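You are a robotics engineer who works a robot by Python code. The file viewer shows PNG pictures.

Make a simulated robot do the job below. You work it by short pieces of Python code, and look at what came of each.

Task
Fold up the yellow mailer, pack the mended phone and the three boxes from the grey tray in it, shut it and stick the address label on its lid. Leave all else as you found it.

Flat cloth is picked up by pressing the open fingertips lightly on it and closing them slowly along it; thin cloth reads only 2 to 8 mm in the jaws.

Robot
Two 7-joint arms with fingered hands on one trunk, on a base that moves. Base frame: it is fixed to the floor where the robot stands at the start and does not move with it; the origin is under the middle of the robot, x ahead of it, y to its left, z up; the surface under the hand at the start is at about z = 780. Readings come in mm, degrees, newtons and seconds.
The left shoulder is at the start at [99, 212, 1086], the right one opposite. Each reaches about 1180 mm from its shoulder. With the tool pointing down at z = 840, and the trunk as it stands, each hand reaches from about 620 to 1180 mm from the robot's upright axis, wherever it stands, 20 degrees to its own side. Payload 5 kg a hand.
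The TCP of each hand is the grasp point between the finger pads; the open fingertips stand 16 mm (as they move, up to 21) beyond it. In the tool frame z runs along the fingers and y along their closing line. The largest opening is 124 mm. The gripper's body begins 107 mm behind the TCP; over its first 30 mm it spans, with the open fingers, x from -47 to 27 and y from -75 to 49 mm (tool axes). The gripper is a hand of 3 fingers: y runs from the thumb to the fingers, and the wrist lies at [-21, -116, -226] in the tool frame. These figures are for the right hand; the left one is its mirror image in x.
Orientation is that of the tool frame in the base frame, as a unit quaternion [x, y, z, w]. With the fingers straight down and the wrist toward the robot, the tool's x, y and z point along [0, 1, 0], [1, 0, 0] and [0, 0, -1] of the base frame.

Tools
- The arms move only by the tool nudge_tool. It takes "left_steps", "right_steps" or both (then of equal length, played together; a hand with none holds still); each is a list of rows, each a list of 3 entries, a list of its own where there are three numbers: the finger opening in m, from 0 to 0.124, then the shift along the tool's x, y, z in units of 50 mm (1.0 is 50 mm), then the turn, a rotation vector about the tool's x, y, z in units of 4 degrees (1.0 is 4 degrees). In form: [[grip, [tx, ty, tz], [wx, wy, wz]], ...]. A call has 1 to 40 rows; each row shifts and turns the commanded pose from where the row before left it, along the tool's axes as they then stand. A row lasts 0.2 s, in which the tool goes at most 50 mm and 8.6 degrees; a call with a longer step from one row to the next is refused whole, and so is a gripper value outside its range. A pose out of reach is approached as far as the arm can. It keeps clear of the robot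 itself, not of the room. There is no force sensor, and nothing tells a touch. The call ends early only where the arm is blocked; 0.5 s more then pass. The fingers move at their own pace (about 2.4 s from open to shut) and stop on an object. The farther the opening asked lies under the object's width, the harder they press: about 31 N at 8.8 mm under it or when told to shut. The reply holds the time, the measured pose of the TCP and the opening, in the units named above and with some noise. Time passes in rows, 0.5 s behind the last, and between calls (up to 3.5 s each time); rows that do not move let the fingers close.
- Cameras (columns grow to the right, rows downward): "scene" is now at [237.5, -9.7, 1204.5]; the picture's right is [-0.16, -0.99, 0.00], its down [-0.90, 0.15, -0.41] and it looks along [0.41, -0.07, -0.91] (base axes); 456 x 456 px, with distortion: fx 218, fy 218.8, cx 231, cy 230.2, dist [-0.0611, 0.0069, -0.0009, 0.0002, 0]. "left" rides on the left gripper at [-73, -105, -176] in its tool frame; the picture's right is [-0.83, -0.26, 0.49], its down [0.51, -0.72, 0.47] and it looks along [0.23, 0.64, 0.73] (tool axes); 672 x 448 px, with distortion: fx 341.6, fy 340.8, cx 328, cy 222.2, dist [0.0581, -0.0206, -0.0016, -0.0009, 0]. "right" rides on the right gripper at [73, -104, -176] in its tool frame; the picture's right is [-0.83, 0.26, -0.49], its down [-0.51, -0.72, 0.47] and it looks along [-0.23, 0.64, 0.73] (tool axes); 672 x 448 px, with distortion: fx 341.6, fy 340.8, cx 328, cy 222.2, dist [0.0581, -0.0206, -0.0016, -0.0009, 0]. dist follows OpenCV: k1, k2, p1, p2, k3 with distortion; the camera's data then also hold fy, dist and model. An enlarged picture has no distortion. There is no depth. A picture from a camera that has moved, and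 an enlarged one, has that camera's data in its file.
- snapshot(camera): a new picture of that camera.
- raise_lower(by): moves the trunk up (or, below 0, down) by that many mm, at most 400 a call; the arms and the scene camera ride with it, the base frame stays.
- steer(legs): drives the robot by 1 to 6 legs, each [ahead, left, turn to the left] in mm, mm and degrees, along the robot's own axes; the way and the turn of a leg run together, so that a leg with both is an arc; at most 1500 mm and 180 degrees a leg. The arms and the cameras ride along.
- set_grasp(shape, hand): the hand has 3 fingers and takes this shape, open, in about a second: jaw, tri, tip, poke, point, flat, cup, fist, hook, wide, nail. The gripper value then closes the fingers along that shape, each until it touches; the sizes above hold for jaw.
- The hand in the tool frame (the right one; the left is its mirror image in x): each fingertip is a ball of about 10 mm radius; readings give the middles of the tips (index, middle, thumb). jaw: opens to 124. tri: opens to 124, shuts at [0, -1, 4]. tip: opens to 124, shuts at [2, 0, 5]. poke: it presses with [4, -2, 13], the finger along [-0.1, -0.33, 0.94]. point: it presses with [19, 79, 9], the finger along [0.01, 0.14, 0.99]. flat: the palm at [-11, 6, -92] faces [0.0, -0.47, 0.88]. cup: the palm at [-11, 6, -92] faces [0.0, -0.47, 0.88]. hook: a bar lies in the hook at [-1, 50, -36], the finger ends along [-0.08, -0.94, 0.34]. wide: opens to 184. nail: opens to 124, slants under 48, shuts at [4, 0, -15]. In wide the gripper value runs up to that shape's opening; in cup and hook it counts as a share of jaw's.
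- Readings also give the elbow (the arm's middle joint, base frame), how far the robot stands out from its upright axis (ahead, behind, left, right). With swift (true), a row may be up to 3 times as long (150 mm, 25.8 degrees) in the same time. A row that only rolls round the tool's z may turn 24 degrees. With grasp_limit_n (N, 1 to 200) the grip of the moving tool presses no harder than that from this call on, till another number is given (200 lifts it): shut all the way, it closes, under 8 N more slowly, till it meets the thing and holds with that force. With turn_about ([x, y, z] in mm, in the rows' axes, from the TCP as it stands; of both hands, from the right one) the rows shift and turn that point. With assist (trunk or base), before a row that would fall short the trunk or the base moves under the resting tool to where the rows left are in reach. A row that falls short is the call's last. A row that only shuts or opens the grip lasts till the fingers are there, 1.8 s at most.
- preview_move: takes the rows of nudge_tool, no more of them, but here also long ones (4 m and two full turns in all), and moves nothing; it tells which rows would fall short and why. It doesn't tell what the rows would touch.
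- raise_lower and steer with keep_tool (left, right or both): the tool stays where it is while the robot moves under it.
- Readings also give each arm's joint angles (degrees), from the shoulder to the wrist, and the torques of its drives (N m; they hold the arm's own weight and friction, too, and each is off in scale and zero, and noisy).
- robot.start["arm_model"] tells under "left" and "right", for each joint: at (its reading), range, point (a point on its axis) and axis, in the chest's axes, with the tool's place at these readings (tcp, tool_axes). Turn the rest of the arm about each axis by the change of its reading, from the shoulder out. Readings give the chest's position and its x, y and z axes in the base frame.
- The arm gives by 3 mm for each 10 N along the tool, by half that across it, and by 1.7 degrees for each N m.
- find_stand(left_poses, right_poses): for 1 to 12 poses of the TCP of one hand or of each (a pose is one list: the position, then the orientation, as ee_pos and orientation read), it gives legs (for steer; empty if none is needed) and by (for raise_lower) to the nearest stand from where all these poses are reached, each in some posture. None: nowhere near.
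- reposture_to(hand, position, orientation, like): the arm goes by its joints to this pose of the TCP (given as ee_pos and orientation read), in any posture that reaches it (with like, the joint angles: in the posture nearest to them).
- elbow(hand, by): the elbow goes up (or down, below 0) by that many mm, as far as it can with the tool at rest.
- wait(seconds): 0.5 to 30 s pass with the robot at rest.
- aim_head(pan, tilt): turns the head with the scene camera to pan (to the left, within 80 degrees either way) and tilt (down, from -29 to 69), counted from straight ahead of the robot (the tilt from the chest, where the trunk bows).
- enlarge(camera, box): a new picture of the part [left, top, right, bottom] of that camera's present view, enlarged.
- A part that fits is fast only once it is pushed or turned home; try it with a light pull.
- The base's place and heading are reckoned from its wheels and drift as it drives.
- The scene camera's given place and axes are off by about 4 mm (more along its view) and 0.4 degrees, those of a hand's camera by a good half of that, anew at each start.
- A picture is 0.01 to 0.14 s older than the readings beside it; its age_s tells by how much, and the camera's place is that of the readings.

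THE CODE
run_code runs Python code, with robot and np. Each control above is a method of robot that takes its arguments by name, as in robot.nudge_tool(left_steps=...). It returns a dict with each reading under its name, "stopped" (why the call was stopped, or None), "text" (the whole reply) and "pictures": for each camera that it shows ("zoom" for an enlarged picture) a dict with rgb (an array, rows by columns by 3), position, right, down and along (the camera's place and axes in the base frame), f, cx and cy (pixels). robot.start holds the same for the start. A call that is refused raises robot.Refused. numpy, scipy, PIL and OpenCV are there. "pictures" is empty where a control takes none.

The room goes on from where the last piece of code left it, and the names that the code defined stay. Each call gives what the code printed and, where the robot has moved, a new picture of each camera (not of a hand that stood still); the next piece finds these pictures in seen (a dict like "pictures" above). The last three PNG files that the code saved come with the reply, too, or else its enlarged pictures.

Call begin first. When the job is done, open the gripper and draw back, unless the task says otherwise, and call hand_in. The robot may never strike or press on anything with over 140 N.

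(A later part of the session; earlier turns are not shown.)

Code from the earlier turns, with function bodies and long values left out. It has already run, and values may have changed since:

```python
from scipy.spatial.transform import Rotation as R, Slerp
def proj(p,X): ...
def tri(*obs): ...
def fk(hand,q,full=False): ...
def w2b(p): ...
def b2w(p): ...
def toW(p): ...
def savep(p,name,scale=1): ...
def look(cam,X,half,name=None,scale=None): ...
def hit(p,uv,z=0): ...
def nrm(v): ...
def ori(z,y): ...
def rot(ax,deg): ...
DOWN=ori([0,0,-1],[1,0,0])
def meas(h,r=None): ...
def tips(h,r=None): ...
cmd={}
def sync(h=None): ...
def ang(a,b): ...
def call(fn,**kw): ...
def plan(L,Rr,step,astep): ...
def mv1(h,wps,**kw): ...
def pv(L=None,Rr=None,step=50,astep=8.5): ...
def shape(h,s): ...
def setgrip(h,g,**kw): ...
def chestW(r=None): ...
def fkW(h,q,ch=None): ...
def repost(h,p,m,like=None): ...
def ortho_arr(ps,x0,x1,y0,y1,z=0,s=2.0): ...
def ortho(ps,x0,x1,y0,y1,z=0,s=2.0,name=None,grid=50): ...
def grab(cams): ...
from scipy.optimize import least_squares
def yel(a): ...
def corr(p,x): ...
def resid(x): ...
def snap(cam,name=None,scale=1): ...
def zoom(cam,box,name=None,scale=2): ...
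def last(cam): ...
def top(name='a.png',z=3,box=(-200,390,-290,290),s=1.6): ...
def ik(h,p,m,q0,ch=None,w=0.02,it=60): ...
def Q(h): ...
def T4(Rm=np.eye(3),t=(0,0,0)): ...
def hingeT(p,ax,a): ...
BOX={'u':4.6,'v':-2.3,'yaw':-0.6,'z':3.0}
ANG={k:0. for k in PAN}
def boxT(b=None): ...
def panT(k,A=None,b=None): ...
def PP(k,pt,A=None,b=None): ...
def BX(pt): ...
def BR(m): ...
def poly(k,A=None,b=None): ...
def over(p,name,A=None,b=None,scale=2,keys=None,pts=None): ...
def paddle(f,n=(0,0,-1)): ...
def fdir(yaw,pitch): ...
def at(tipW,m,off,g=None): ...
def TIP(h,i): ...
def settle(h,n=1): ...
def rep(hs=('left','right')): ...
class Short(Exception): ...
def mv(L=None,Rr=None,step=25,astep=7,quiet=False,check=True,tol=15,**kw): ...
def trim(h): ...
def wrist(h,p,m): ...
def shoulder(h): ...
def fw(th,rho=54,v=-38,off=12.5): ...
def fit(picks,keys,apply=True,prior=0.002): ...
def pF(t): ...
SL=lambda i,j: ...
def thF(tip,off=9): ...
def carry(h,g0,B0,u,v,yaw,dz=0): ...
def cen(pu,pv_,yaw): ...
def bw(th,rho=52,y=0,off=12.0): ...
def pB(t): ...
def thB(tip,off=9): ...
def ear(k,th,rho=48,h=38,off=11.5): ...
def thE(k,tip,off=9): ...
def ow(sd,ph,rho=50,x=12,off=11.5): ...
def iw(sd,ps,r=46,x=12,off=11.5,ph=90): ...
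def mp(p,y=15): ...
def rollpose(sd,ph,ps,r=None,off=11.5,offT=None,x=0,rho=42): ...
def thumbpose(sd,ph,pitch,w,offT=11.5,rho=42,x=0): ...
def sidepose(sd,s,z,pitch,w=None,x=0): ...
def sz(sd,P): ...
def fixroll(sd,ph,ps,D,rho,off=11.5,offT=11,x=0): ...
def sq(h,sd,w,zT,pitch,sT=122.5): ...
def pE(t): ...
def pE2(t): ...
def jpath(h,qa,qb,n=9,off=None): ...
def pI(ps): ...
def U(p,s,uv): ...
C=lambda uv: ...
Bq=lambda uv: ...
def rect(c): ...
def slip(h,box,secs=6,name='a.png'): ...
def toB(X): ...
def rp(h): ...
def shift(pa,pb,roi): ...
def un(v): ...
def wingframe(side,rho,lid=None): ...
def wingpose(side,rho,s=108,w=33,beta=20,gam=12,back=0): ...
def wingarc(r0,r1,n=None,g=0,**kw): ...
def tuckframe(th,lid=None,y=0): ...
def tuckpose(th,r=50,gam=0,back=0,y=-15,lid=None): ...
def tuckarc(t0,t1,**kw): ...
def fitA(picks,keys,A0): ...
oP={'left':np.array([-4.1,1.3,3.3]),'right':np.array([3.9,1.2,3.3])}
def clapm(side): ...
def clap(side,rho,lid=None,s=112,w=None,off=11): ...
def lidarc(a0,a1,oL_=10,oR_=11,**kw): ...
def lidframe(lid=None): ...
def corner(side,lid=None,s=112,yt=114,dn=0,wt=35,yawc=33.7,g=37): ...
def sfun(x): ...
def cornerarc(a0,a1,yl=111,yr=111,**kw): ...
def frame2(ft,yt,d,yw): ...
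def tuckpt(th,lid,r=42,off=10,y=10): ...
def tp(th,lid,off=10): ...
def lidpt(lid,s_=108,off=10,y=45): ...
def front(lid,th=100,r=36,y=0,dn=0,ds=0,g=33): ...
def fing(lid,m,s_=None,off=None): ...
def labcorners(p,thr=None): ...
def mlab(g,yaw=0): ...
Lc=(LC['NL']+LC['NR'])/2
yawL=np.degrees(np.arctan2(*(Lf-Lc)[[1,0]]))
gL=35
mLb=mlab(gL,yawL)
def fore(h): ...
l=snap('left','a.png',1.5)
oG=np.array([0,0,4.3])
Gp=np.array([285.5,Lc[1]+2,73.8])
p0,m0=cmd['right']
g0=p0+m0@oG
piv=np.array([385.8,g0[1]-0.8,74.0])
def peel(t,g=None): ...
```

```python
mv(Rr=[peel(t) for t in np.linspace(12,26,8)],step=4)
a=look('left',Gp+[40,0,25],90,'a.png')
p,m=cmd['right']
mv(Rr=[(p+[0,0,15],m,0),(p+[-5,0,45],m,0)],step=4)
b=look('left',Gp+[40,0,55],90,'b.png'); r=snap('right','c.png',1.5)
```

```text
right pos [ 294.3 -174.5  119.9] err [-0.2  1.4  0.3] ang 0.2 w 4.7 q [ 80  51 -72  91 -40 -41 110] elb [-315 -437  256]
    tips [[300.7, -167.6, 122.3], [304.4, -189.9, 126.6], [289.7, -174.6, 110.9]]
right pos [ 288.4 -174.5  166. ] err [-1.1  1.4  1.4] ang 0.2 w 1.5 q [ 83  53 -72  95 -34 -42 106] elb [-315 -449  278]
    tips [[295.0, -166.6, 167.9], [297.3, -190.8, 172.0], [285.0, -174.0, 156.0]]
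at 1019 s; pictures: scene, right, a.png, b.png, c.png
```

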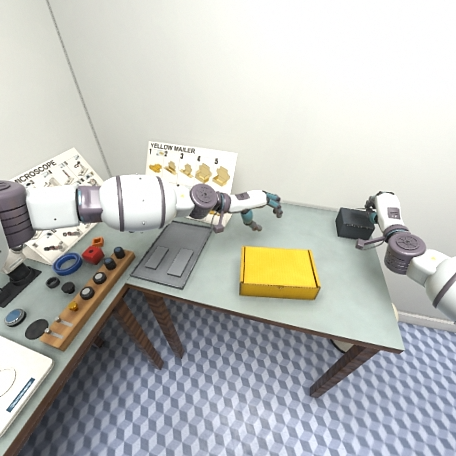

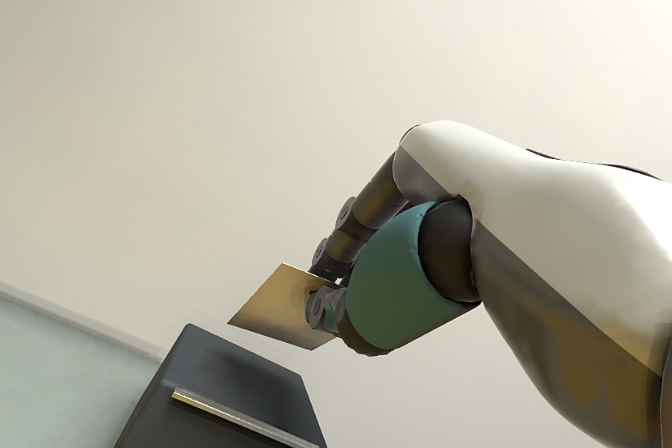

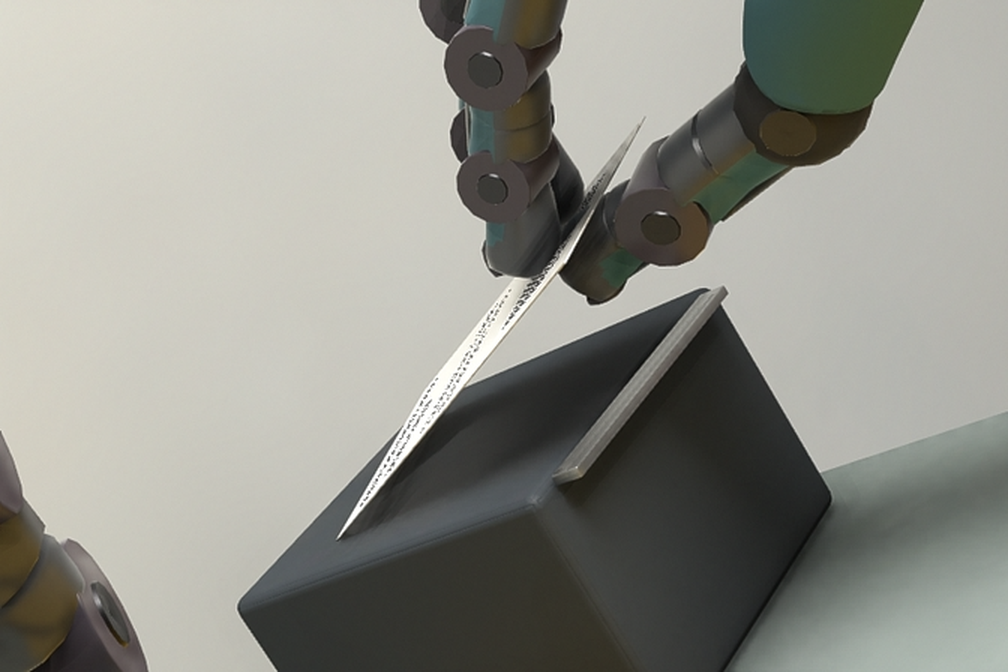

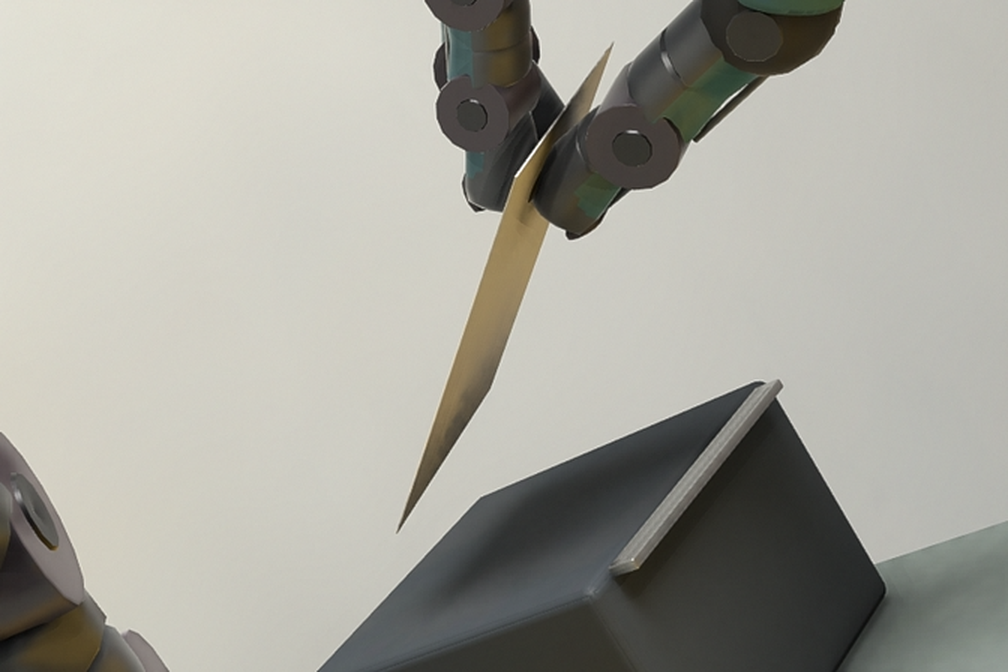

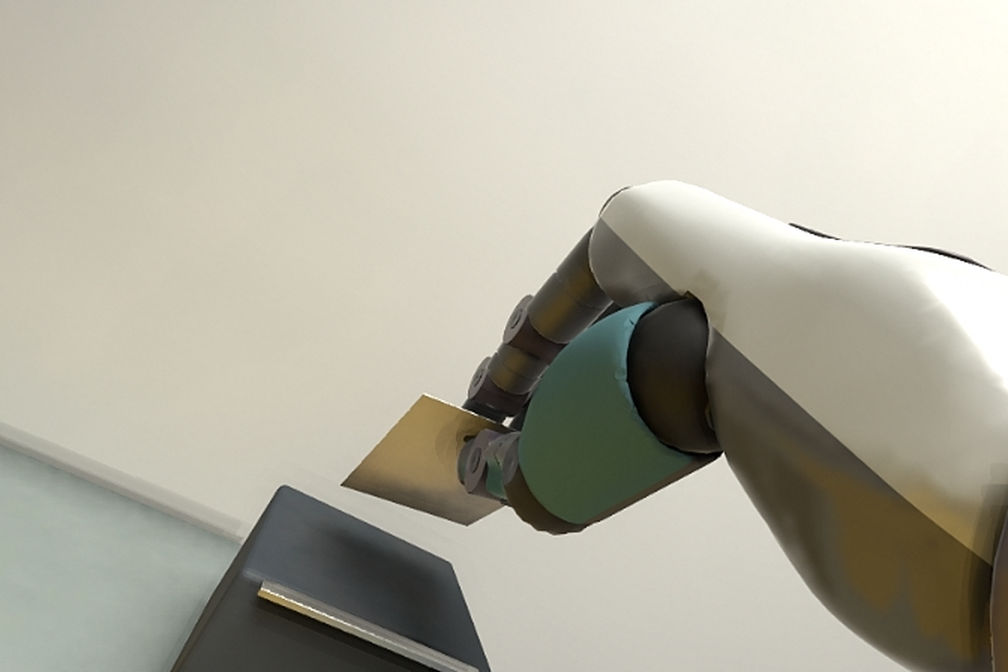

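```python
LM={'NL':np.array([-57.6,38.5,0]),'NR':np.array([-57.6,-38.5,0]),'FL':np.array([57.6,38.5,0]),'FR':np.array([57.6,-38.5,0])}
def fitlab(picks,p0,R0):
    def f(x):
        Rm=R0@R.from_rotvec(x[3:]).as_matrix(); out=[]
        for pic,sc,k,px in picks:
            X=x[:3]+Rm@LM[k]; uv=np.array(proj(pic,X)).ravel()[:2]
            d=np.linalg.norm(X-np.array(pic['position']))
            out+=list((uv-np.array(px)/sc)*d/pic['f'])
        return out
    s_=least_squares(f,np.r_[p0,0,0,0]); print('res mm',np.round(s_.fun,1))
    return s_.x[:3],R0@R.from_rotvec(s_.x[3:]).as_matrix()
pk=[(b,1.5,'NL',(516,177)),(b,1.5,'NR',(612,42)),(b,1.5,'FL',(398,533)),(b,1.5,'FR',(492,387)),(r,1.5,'NL',(425,394)),(r,1.5,'FL',(342,485)),(r,1.5,'FR',(467,525))]
pL_,RL_=fitlab(pk,np.array([320,-176,135]),rot('y',40))
p,m=meas('right')
labT=(m.T@(pL_-p),m.T@RL_)
print(pL_.round(1),R.from_matrix(RL_).as_euler('ZYX',degrees=True).round(1)); print(labT[0].round(1),labT[1].round(3))
print('tips in label frame',((tips('right')-pL_)@RL_).round(1))
ANG.update(lid=90.3,tuck=88)
s=look('scene',BX((0,0,60)),170,None); over(s,'a.png')
```

```text
res mm [-0.   0.2  0.3 -0.4  0.   0.5 -0.2  0.3  0.1 -0.2 -0.2 -0.1  0.5  0. ]
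[ 322.9 -177.7  139.1] [-2.2 37.  -8.8]
[-3.1 -2.1 43.7] [[-0.03  0.99  0.14]
 [-0.03 -0.14  0.99]
 [ 1.    0.02  0.04]]
tips in label frame [[-39.9   9.    7.4]
 [-39.9 -15.6   8.9]
 [-40.5   3.6  -8.9]]
at 1019 s; pictures: a.png
```

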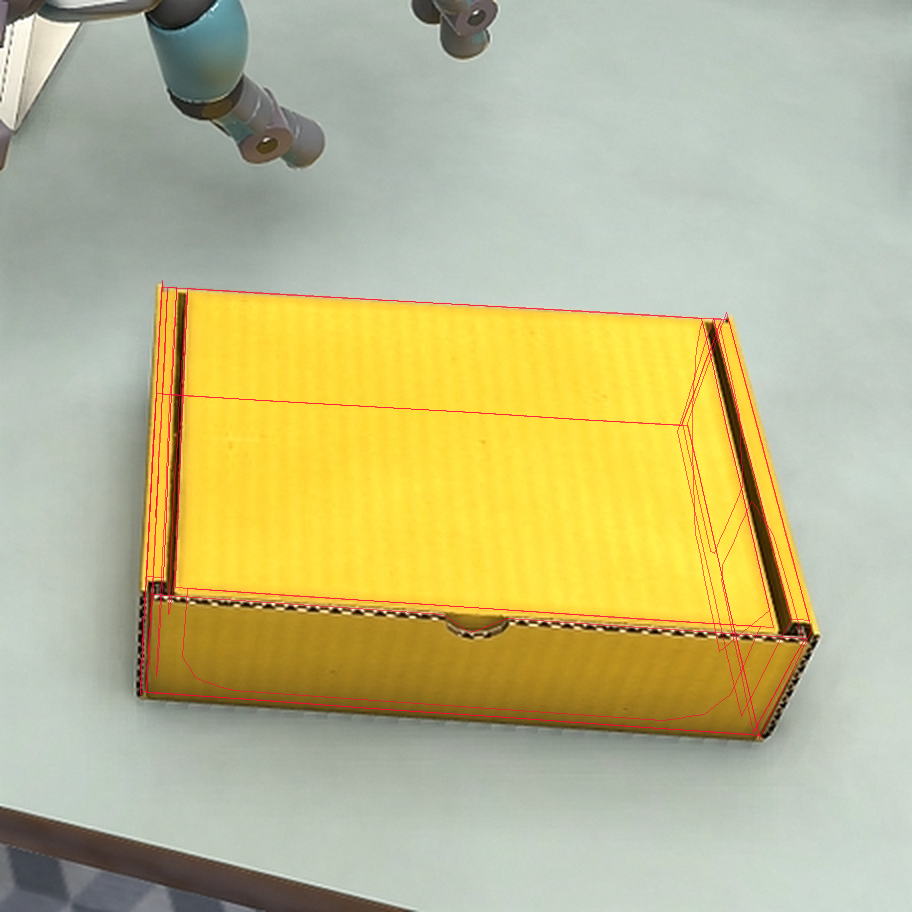

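```python
shape('left','poke')
ZL=73.0
def labpose(tau,dz=0,dx=0,dy=0,dyaw=0):
    Rl=rot('z',BOX['yaw']+dyaw)@rot('y',tau)
    far=BX((58+dx,-20+dy,0)); far[2]=ZL+dz
    c=far-Rl@np.array([57.6,0,0])
    m=Rl@labT[1].T
    return (c-m@labT[0],m,0)
mH=BR(rot('z',-90)@DOWN)
T1=labpose(23,20); print(T1[0].round(1),wrist('right',*T1[:2]).round())
mv(L=[at(BX((95,75,150)),mH,oP['left'])],step=25)
p,m=cmd['right']
mv(Rr=[(np.array([200,-150,195]),m,0),(T1[0]+[20,-30,60],rot('z',10)@mlab(28),0),T1],step=15,astep=3)
trim('right'); trim('left')
l=snap('left','a.png',1.5); r=snap('right','b.png',1.5); s=look('scene',BX((0,0,70)),170,'c.png')
```

```text
left poke 0.0 [[-5.5, -3.9, 1.7], [14.3, -3.4, -50.7], [-21.9, 3.8, -42.7]]
[  1.4  90.1 133.5] [-246.   36.  104.]
left pos [116.1 207.7 159.1] err [-0.8  1.1  1.3] ang 0.1 w 0.0 q [ 133   38 -121   91  -48   40  129] elb [-188  605  535]
    tips [[111.4, 206.7, 154.5], [128.6, 215.0, 215.5], [106.7, 211.1, 208.2]]
right pos [  0.8  91.5 134.8] err [-0.6  1.4  1.3] ang 0.2 w 1.5 q [ 64  43 -82 124 -65 -74 106] elb [-356 -388  154]
    tips [[5.6, 99.6, 139.2], [10.5, 75.5, 140.5], [-0.3, 93.2, 124.4]]
right pos [  0.4  91.2 133.1] err [-1.   1.1 -0.4] ang 0.3 w 1.5 q [ 64  43 -82 124 -65 -74 106] elb [-358 -392  154]
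    tips [[5.2, 99.4, 137.5], [10.1, 75.2, 138.8], [-0.8, 92.9, 122.8]]
left pos [117.3 206.7 158.6] err [0.4 0.1 0.8] ang 0.1 w 0.0 q [ 133   38 -121   90  -47   40  129] elb [-190  605  535]
    tips [[112.6, 205.7, 154.0], [129.8, 214.0, 215.0], [107.9, 210.1, 207.7]]
at 1033 s; pictures: scene, right, left, a.png, b.png, c.png
```

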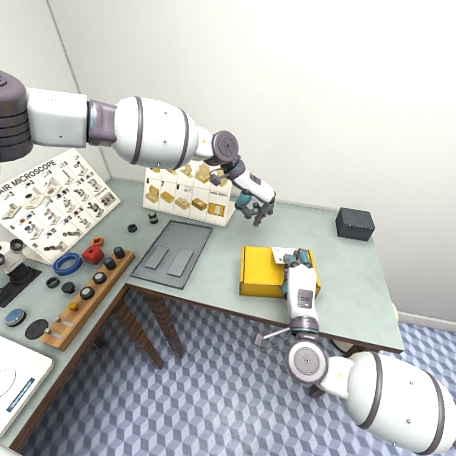

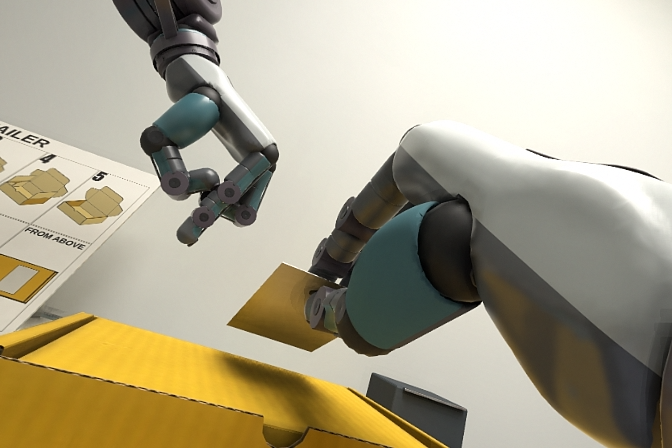

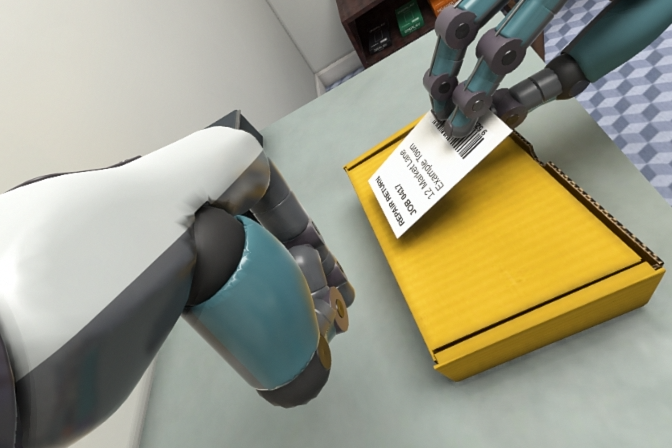

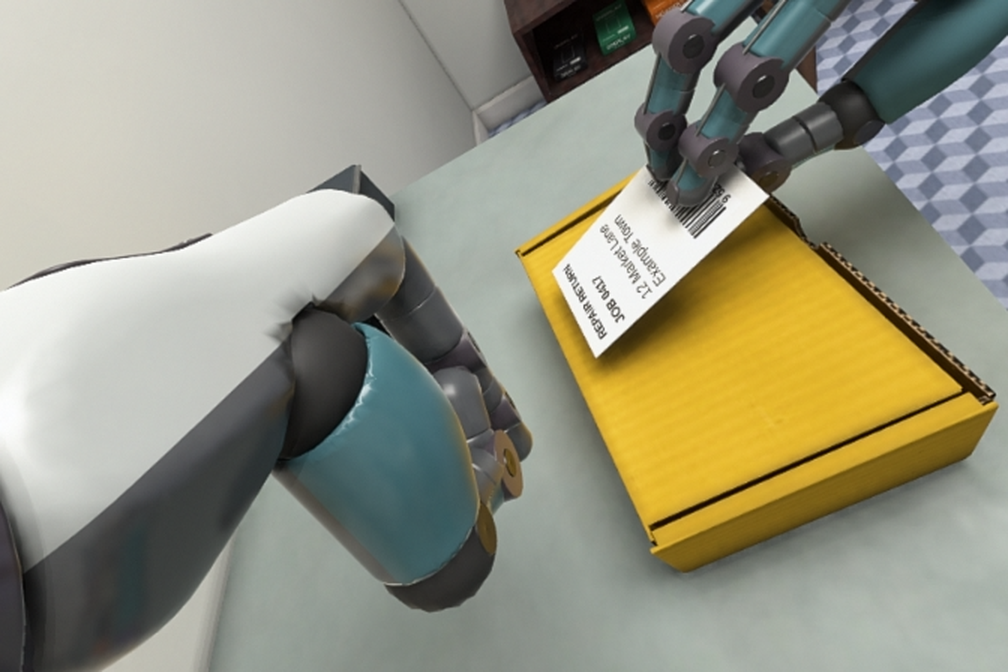

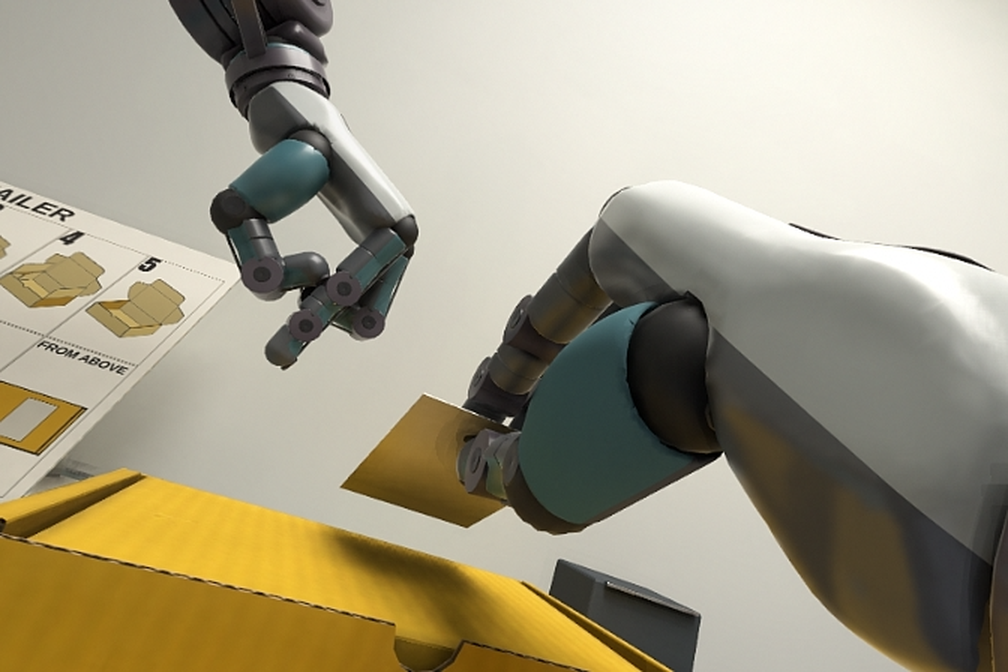

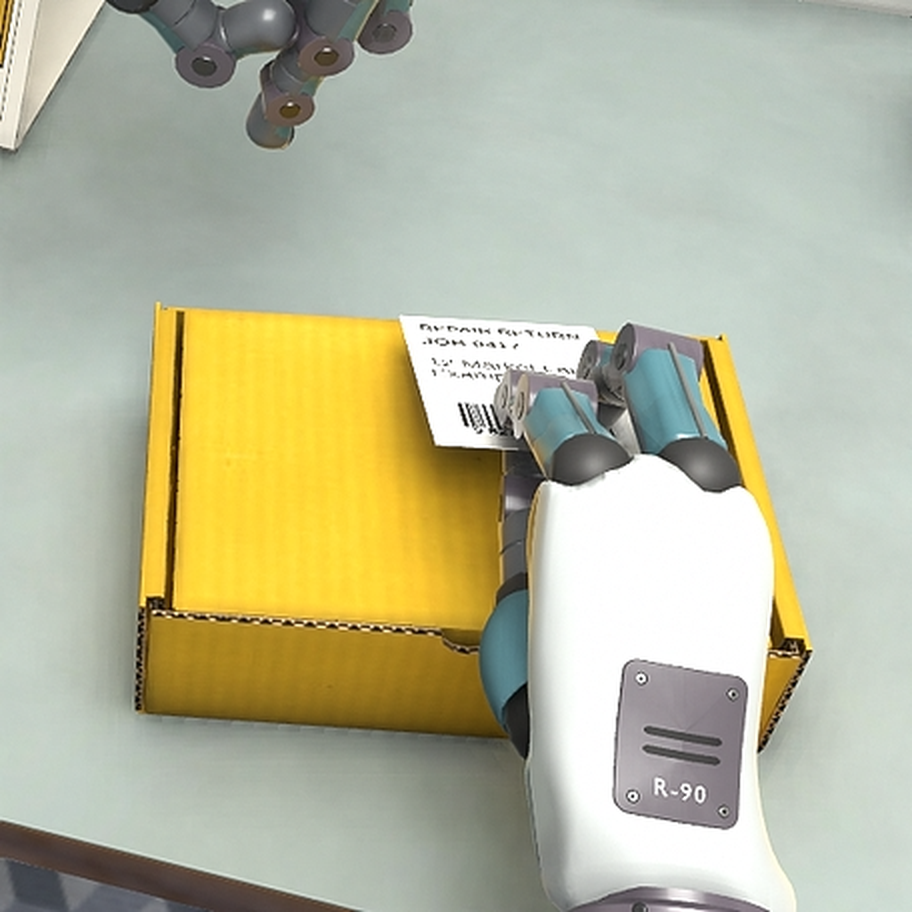

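```python
import inspect
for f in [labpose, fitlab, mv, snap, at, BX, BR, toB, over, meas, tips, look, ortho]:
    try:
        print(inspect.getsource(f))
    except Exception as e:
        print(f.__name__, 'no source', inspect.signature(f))
print(labT)
print(BOX, ANG)
rp('right'); rp('left')
```

```text
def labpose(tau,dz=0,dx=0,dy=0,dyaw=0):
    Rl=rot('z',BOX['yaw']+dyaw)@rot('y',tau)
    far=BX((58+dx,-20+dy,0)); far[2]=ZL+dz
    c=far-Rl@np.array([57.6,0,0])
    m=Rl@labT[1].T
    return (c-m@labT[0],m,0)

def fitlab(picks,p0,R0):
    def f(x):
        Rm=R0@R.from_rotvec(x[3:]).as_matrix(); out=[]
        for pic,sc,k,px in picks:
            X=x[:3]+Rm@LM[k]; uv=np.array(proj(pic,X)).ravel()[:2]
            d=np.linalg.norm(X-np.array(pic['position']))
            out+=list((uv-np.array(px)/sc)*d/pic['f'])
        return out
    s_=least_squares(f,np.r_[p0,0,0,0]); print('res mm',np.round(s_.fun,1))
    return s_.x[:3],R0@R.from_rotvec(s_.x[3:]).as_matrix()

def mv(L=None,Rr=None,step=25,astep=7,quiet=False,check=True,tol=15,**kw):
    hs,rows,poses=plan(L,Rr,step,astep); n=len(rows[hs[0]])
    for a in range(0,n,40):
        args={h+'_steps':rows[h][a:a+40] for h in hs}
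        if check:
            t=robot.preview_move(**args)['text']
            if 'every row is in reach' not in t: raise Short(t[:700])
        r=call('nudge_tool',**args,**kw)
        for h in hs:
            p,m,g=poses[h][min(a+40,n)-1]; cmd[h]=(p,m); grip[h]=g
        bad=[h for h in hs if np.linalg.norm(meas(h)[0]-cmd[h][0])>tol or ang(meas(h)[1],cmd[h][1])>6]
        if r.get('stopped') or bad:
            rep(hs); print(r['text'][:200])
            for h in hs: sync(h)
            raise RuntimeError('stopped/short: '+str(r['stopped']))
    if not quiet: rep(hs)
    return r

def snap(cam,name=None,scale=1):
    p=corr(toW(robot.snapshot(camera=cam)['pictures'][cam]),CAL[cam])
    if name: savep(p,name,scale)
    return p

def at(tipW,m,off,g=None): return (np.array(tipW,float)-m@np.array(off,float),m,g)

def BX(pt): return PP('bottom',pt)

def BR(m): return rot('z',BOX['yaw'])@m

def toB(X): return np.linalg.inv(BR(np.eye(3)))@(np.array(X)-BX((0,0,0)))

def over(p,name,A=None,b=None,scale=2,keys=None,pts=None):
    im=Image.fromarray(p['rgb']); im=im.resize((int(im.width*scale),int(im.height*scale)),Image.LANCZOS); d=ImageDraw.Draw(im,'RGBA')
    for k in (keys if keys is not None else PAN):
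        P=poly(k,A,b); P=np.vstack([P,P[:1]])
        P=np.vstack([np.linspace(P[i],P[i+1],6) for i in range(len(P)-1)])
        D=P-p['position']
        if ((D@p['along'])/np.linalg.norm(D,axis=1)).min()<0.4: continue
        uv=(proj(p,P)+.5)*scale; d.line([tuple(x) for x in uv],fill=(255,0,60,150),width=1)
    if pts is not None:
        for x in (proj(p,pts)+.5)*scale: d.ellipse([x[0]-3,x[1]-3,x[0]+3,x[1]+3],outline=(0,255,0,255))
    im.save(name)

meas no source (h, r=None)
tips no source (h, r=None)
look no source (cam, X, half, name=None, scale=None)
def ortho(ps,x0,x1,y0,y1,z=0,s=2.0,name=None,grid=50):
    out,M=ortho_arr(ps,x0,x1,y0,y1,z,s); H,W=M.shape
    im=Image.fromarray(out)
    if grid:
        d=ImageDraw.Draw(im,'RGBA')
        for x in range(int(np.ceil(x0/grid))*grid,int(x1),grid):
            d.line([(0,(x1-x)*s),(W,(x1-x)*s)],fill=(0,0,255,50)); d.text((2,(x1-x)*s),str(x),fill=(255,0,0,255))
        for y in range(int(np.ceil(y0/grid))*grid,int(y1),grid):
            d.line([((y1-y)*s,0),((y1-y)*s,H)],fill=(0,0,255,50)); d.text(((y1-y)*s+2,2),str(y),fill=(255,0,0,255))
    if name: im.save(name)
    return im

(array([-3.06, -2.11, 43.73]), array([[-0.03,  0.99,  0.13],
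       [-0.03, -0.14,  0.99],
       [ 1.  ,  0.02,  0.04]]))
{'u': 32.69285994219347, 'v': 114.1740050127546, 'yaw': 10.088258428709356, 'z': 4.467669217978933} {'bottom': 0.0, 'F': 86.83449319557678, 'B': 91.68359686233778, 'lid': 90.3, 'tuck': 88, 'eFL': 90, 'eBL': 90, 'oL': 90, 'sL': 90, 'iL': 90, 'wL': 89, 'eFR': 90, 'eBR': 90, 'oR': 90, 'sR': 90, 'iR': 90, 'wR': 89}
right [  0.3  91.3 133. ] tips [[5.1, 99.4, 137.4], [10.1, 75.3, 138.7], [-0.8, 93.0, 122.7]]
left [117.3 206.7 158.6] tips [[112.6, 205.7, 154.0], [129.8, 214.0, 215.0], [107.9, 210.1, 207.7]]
at 1033 s; pictures: none, as the robot has not moved
```

```python
print(LM)
def labnow():
    p,m=meas('right')[:2]
    return p+m@labT[0], m@labT[1]
c,Rl=labnow()
corners=np.array([c+Rl@LM[k] for k in LM])
print(np.round([toB(x) for x in corners],1))
l=snap('left'); r=snap('right'); s=snap('scene')
over(l,'l.png',ANG,scale=1.5,keys=['lid'],pts=corners)
over(r,'r.png',ANG,scale=1.5,keys=['lid'],pts=corners)
over(s,'s.png',ANG,scale=2,keys=['lid'],pts=corners)
```

```text
{'NL': array([-57.6,  38.5,   0. ]), 'NR': array([-57.6, -38.5,   0. ]), 'FL': array([57.6, 38.5,  0. ]), 'FR': array([ 57.6, -38.5,   0. ])}
[[-48.8  19.8 133.3]
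 [-48.9 -57.2 133. ]
 [ 57.   19.9  87.7]
 [ 56.9 -57.1  87.5]]
at 1033 s; pictures: l.png, r.png, s.png
```

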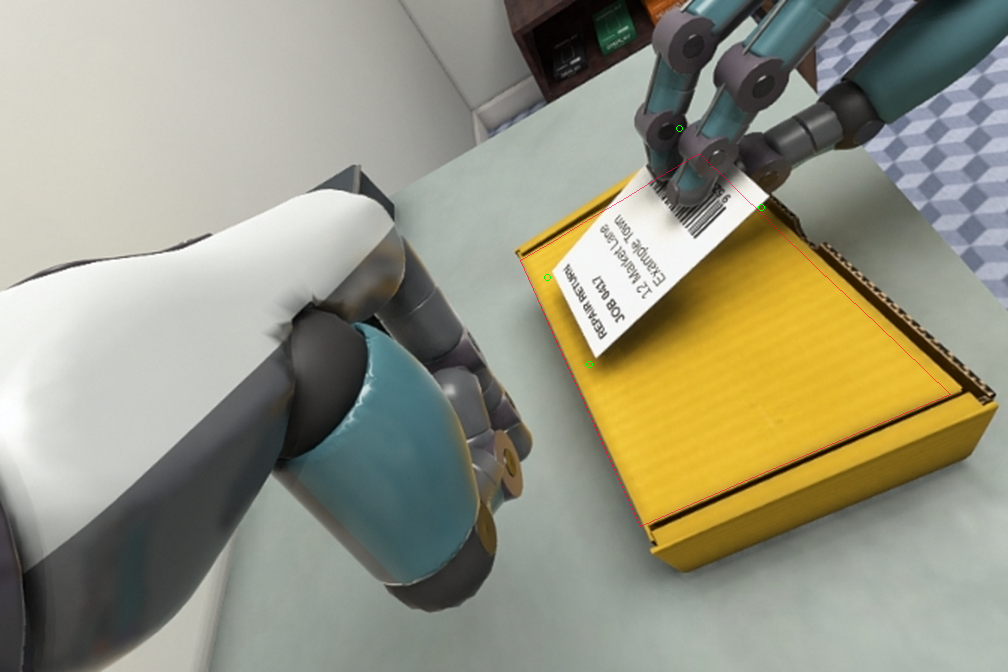

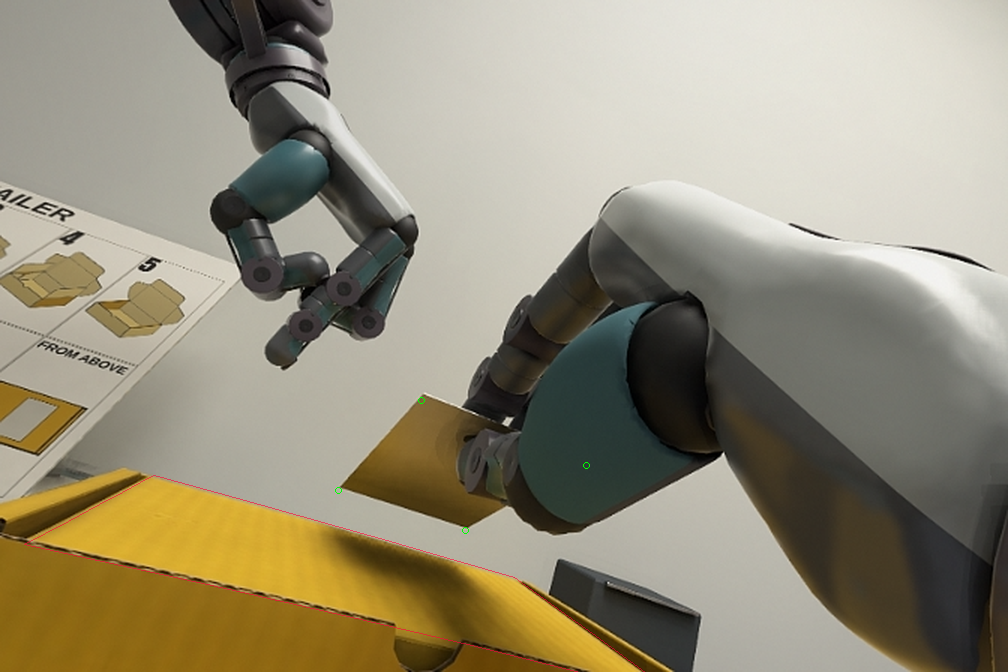

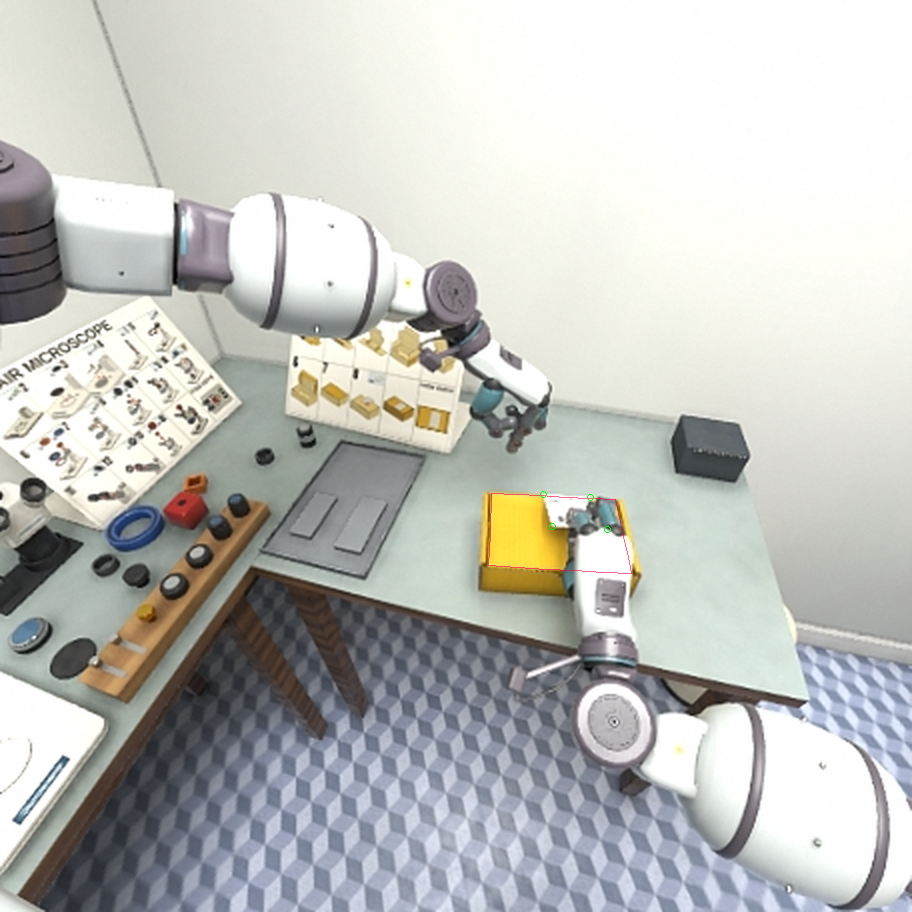

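```python
pk=[(l,1.5,'FL',(597,357)),(l,1.5,'FR',(552,272)),(l,1.5,'NL',(768,196)),(r,1.5,'NL',(425,394)),(r,1.5,'FL',(341,487)),(r,1.5,'FR',(467,528))]
c2,R2=fitlab(pk,c,Rl)
cs=np.array([c2+R2@LM[k] for k in LM])
print(np.round([toB(x) for x in cs],1)); print(np.round(cs,1))
print(np.round(c2-c,1), np.degrees(R.from_matrix(Rl.T@R2).as_rotvec()))
```

```text
res mm [-0.6  1.1 -0.2  0.   0.7  0.3  1.1 -0.4 -0.4  0.1  0.8  0.2]
[[-53.4  19.5 136. ]
 [-53.1 -57.5 135.4]
 [ 52.1  20.2  89.6]
 [ 52.3 -56.8  88.9]]
[[-23.3 124.  140.5]
 [ -9.5  48.2 139.8]
 [ 80.4 143.2  94.1]
 [ 94.1  67.4  93.4]]
[-4.5 -0.8  2.1] [0.17 0.5  0.32]
at 1033 s; pictures: none, as the robot has not moved
```

```python
mv(Rr=[labpose(22,8,dx=3.5)],step=8,astep=2)
mv(Rr=[labpose(21,2,dx=3.5)],step=3,astep=1)
c,Rl=labnow(); corners=np.array([c+Rl@LM[k] for k in LM]); print(np.round([toB(x) for x in corners],1))
l=snap('left'); r=snap('right')
over(l,'l.png',ANG,scale=1.5,keys=['lid'],pts=corners)
over(r,'r.png',ANG,scale=1.5,keys=['lid'],pts=corners)
fore('right')
```

```text
right pos [  3.2  91.1 120.3] err [-0.9  0.5  0.5] ang 0.2 w 1.5 q [ 63  43 -82 122 -68 -74 108] elb [-360 -386  148]
    tips [[7.9, 99.3, 124.8], [12.8, 75.2, 126.2], [2.3, 92.8, 109.9]]
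right pos [  2.7  89.8 112.4] err [-0.8 -0.7  0.2] ang 0.3 w 1.5 q [ 63  42 -83 120 -70 -74 110] elb [-357 -386  144]
    tips [[7.3, 98.0, 117.0], [12.2, 73.8, 118.5], [2.0, 91.5, 102.0]]
[[-46.9  18.  111.8]
 [-47.  -59.  112.2]
 [ 60.7  17.7  70.8]
 [ 60.6 -59.3  71.1]]
at 1034 s; pictures: scene, right, l.png, r.png
```

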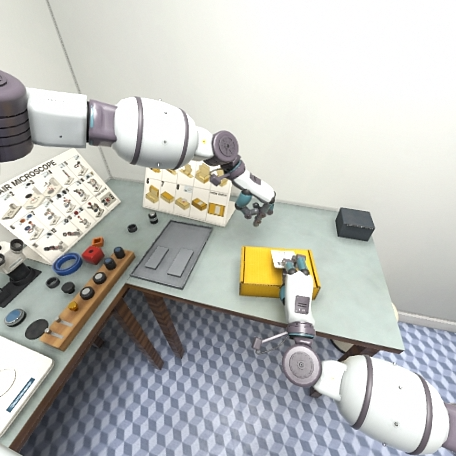

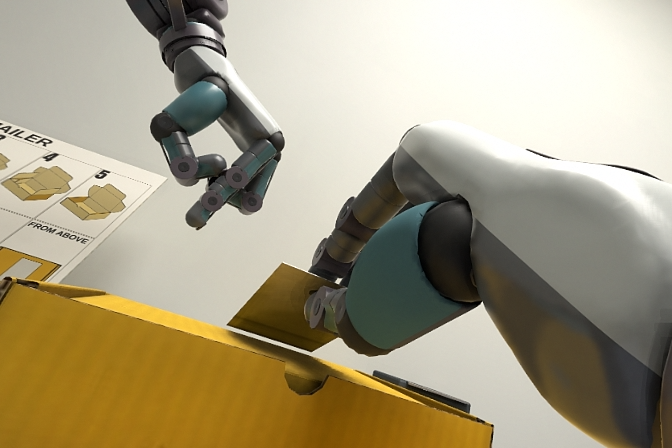

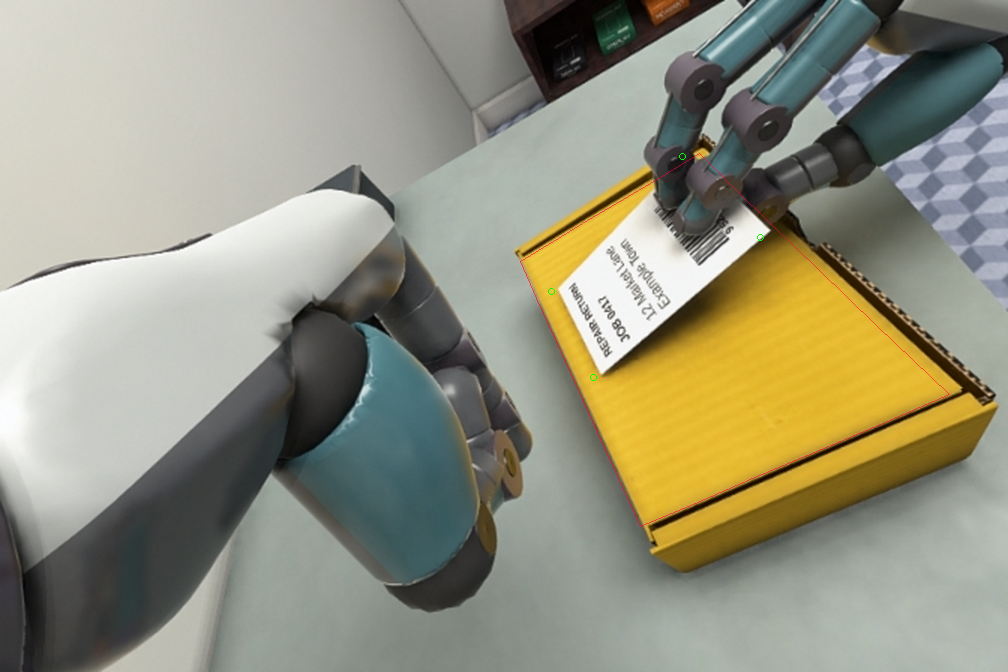

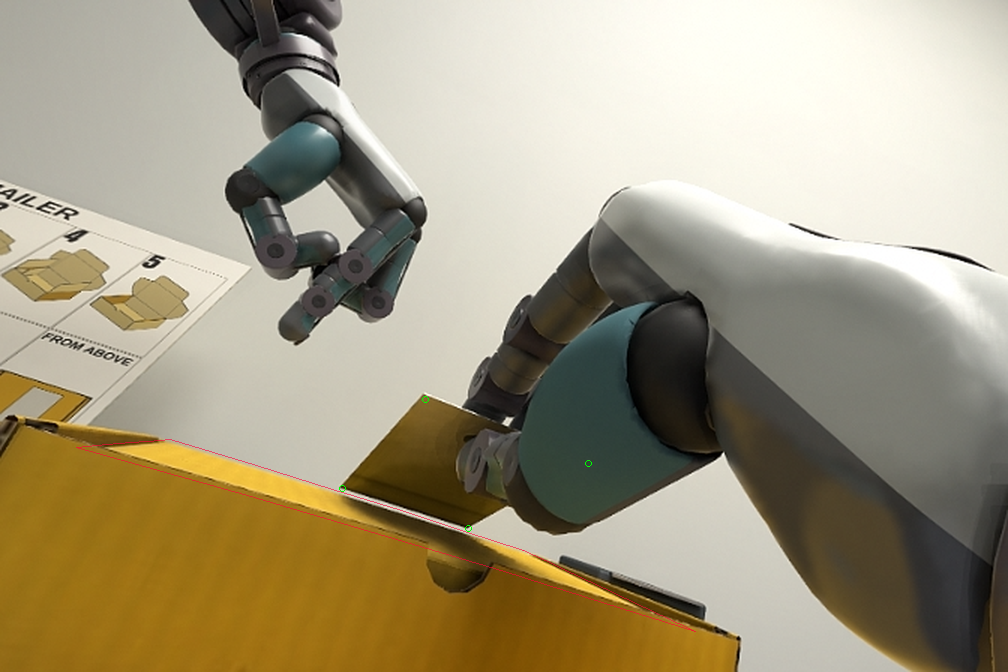

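```python
mv(Rr=[labpose(21,-1,dx=4,dy=0.5)],step=1.5,astep=1)
c,Rl=labnow(); corners=np.array([c+Rl@LM[k] for k in LM]); print(np.round([toB(x) for x in corners],1))
zr=zoom('right',[200,230,420,400],'zr.png',1.5)
zl=zoom('left',[340,70,600,280],'zl.png',1.5)
```

```text
right pos [  3.3  89.9 109.9] err [-0.6 -1.2  0.7] ang 0.2 w 1.5 q [ 63  42 -83 120 -70 -74 110] elb [-358 -384  147]
    tips [[8.0, 98.0, 114.5], [12.8, 73.9, 115.9], [2.6, 91.6, 99.5]]
[[-46.3  18.  109.4]
 [-46.4 -59.  109.6]
 [ 61.4  17.7  68.3]
 [ 61.2 -59.3  68.5]]
at 1035 s; pictures: scene, right, zr.png, zl.png
```

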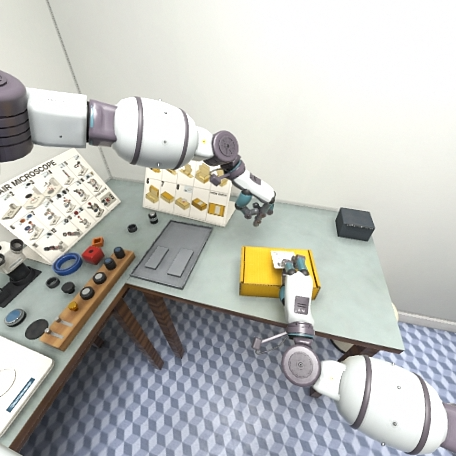

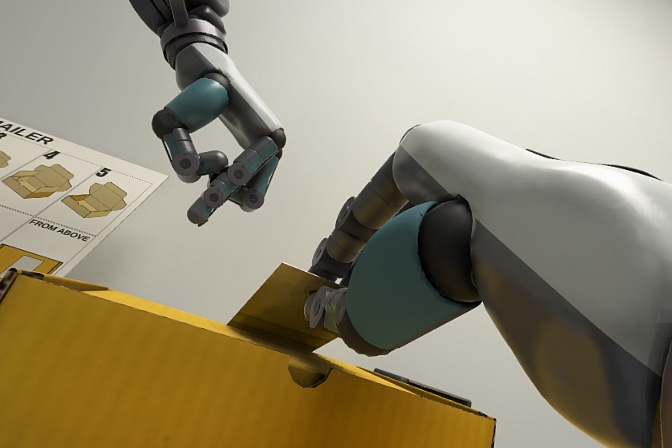

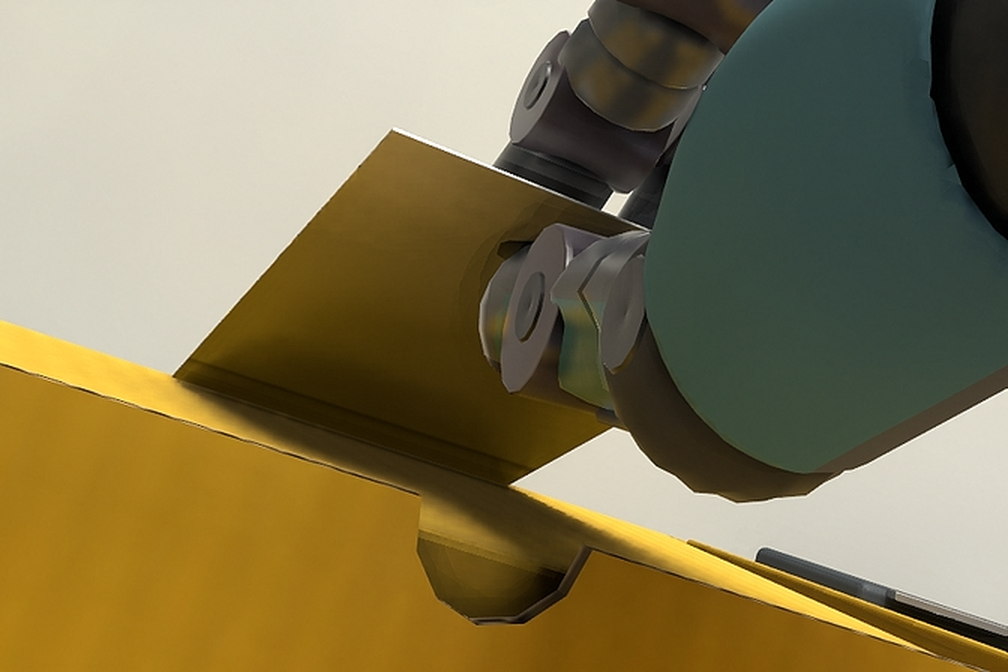

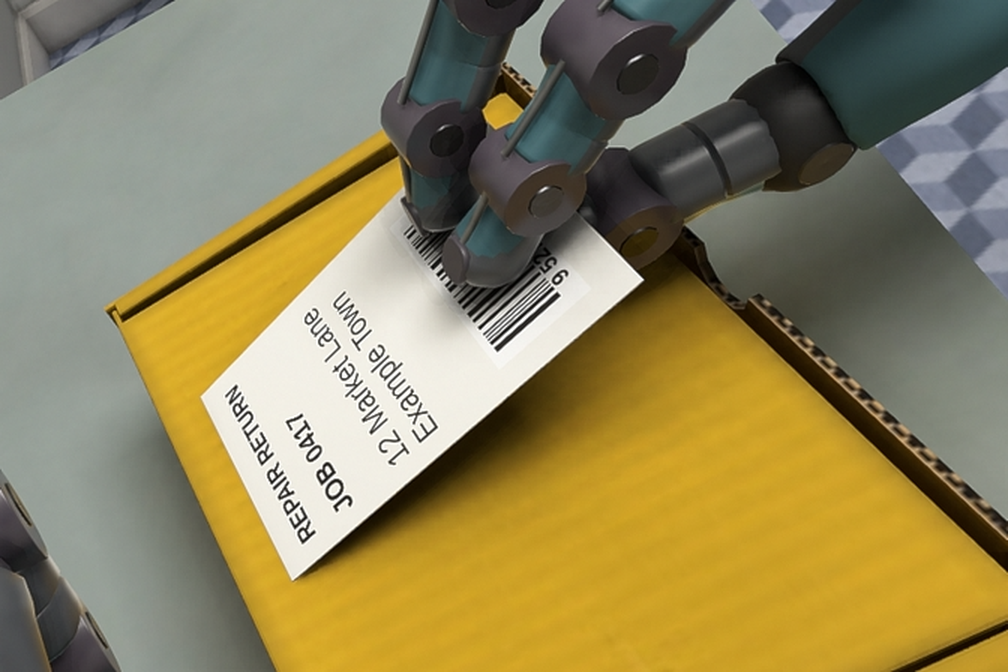

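```python
print(oP)
mv(Rr=[labpose(20,-1.8,dx=4,dy=0.8)],step=1.5,astep=0.5)
def LP(x,y,z):
    p=BX((x,y,0)); p[2]=z
    return at(p,mH,oP['left'])
mv(L=[LP(70,10,135),LP(53,-20,105)],step=15)
trim('left')
mv(L=[LP(53,-20,92)],step=4)
zr=zoom('right',[160,180,420,400],'zr.png',1.5)
l=snap('left','l.png',1.5)
```

```text
{'left': array([-4.1,  1.3,  3.3]), 'right': array([3.9, 1.2, 3.3])}
right pos [  1.5  91.1 105.7] err [-1.7 -0.2 -1. ] ang 0.2 w 1.5 q [ 63  42 -83 120 -72 -75 111] elb [-362 -384  144]
    tips [[6.1, 99.2, 110.4], [10.9, 75.0, 111.8], [0.9, 92.8, 95.3]]
left pos [ 93.5 106.  107.4] err [ 1.3  0.2 -0.9] ang 0.1 w 0.0 q [ 131   28 -124   92  -51   30  138] elb [-149  537  531]
    tips [[88.8, 104.9, 102.8], [106.1, 113.3, 163.8], [84.1, 109.4, 156.5]]
left pos [ 91.9 104.9 109.6] err [-0.3 -0.8  1.3] ang 0.1 w 0.0 q [ 131   28 -124   92  -51   30  138] elb [-150  537  531]
    tips [[87.2, 103.9, 105.0], [104.4, 112.3, 166.0], [82.4, 108.3, 158.7]]
left pos [ 92.  106.1  94.8] err [-0.2  0.3 -0.5] ang 0.1 w 0.0 q [ 130   28 -125   92  -51   30  138] elb [-148  539  525]
    tips [[87.3, 105.0, 90.2], [104.6, 113.5, 151.2], [82.7, 109.5, 143.9]]
at 1040 s; pictures: scene, left, zr.png, l.png
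```

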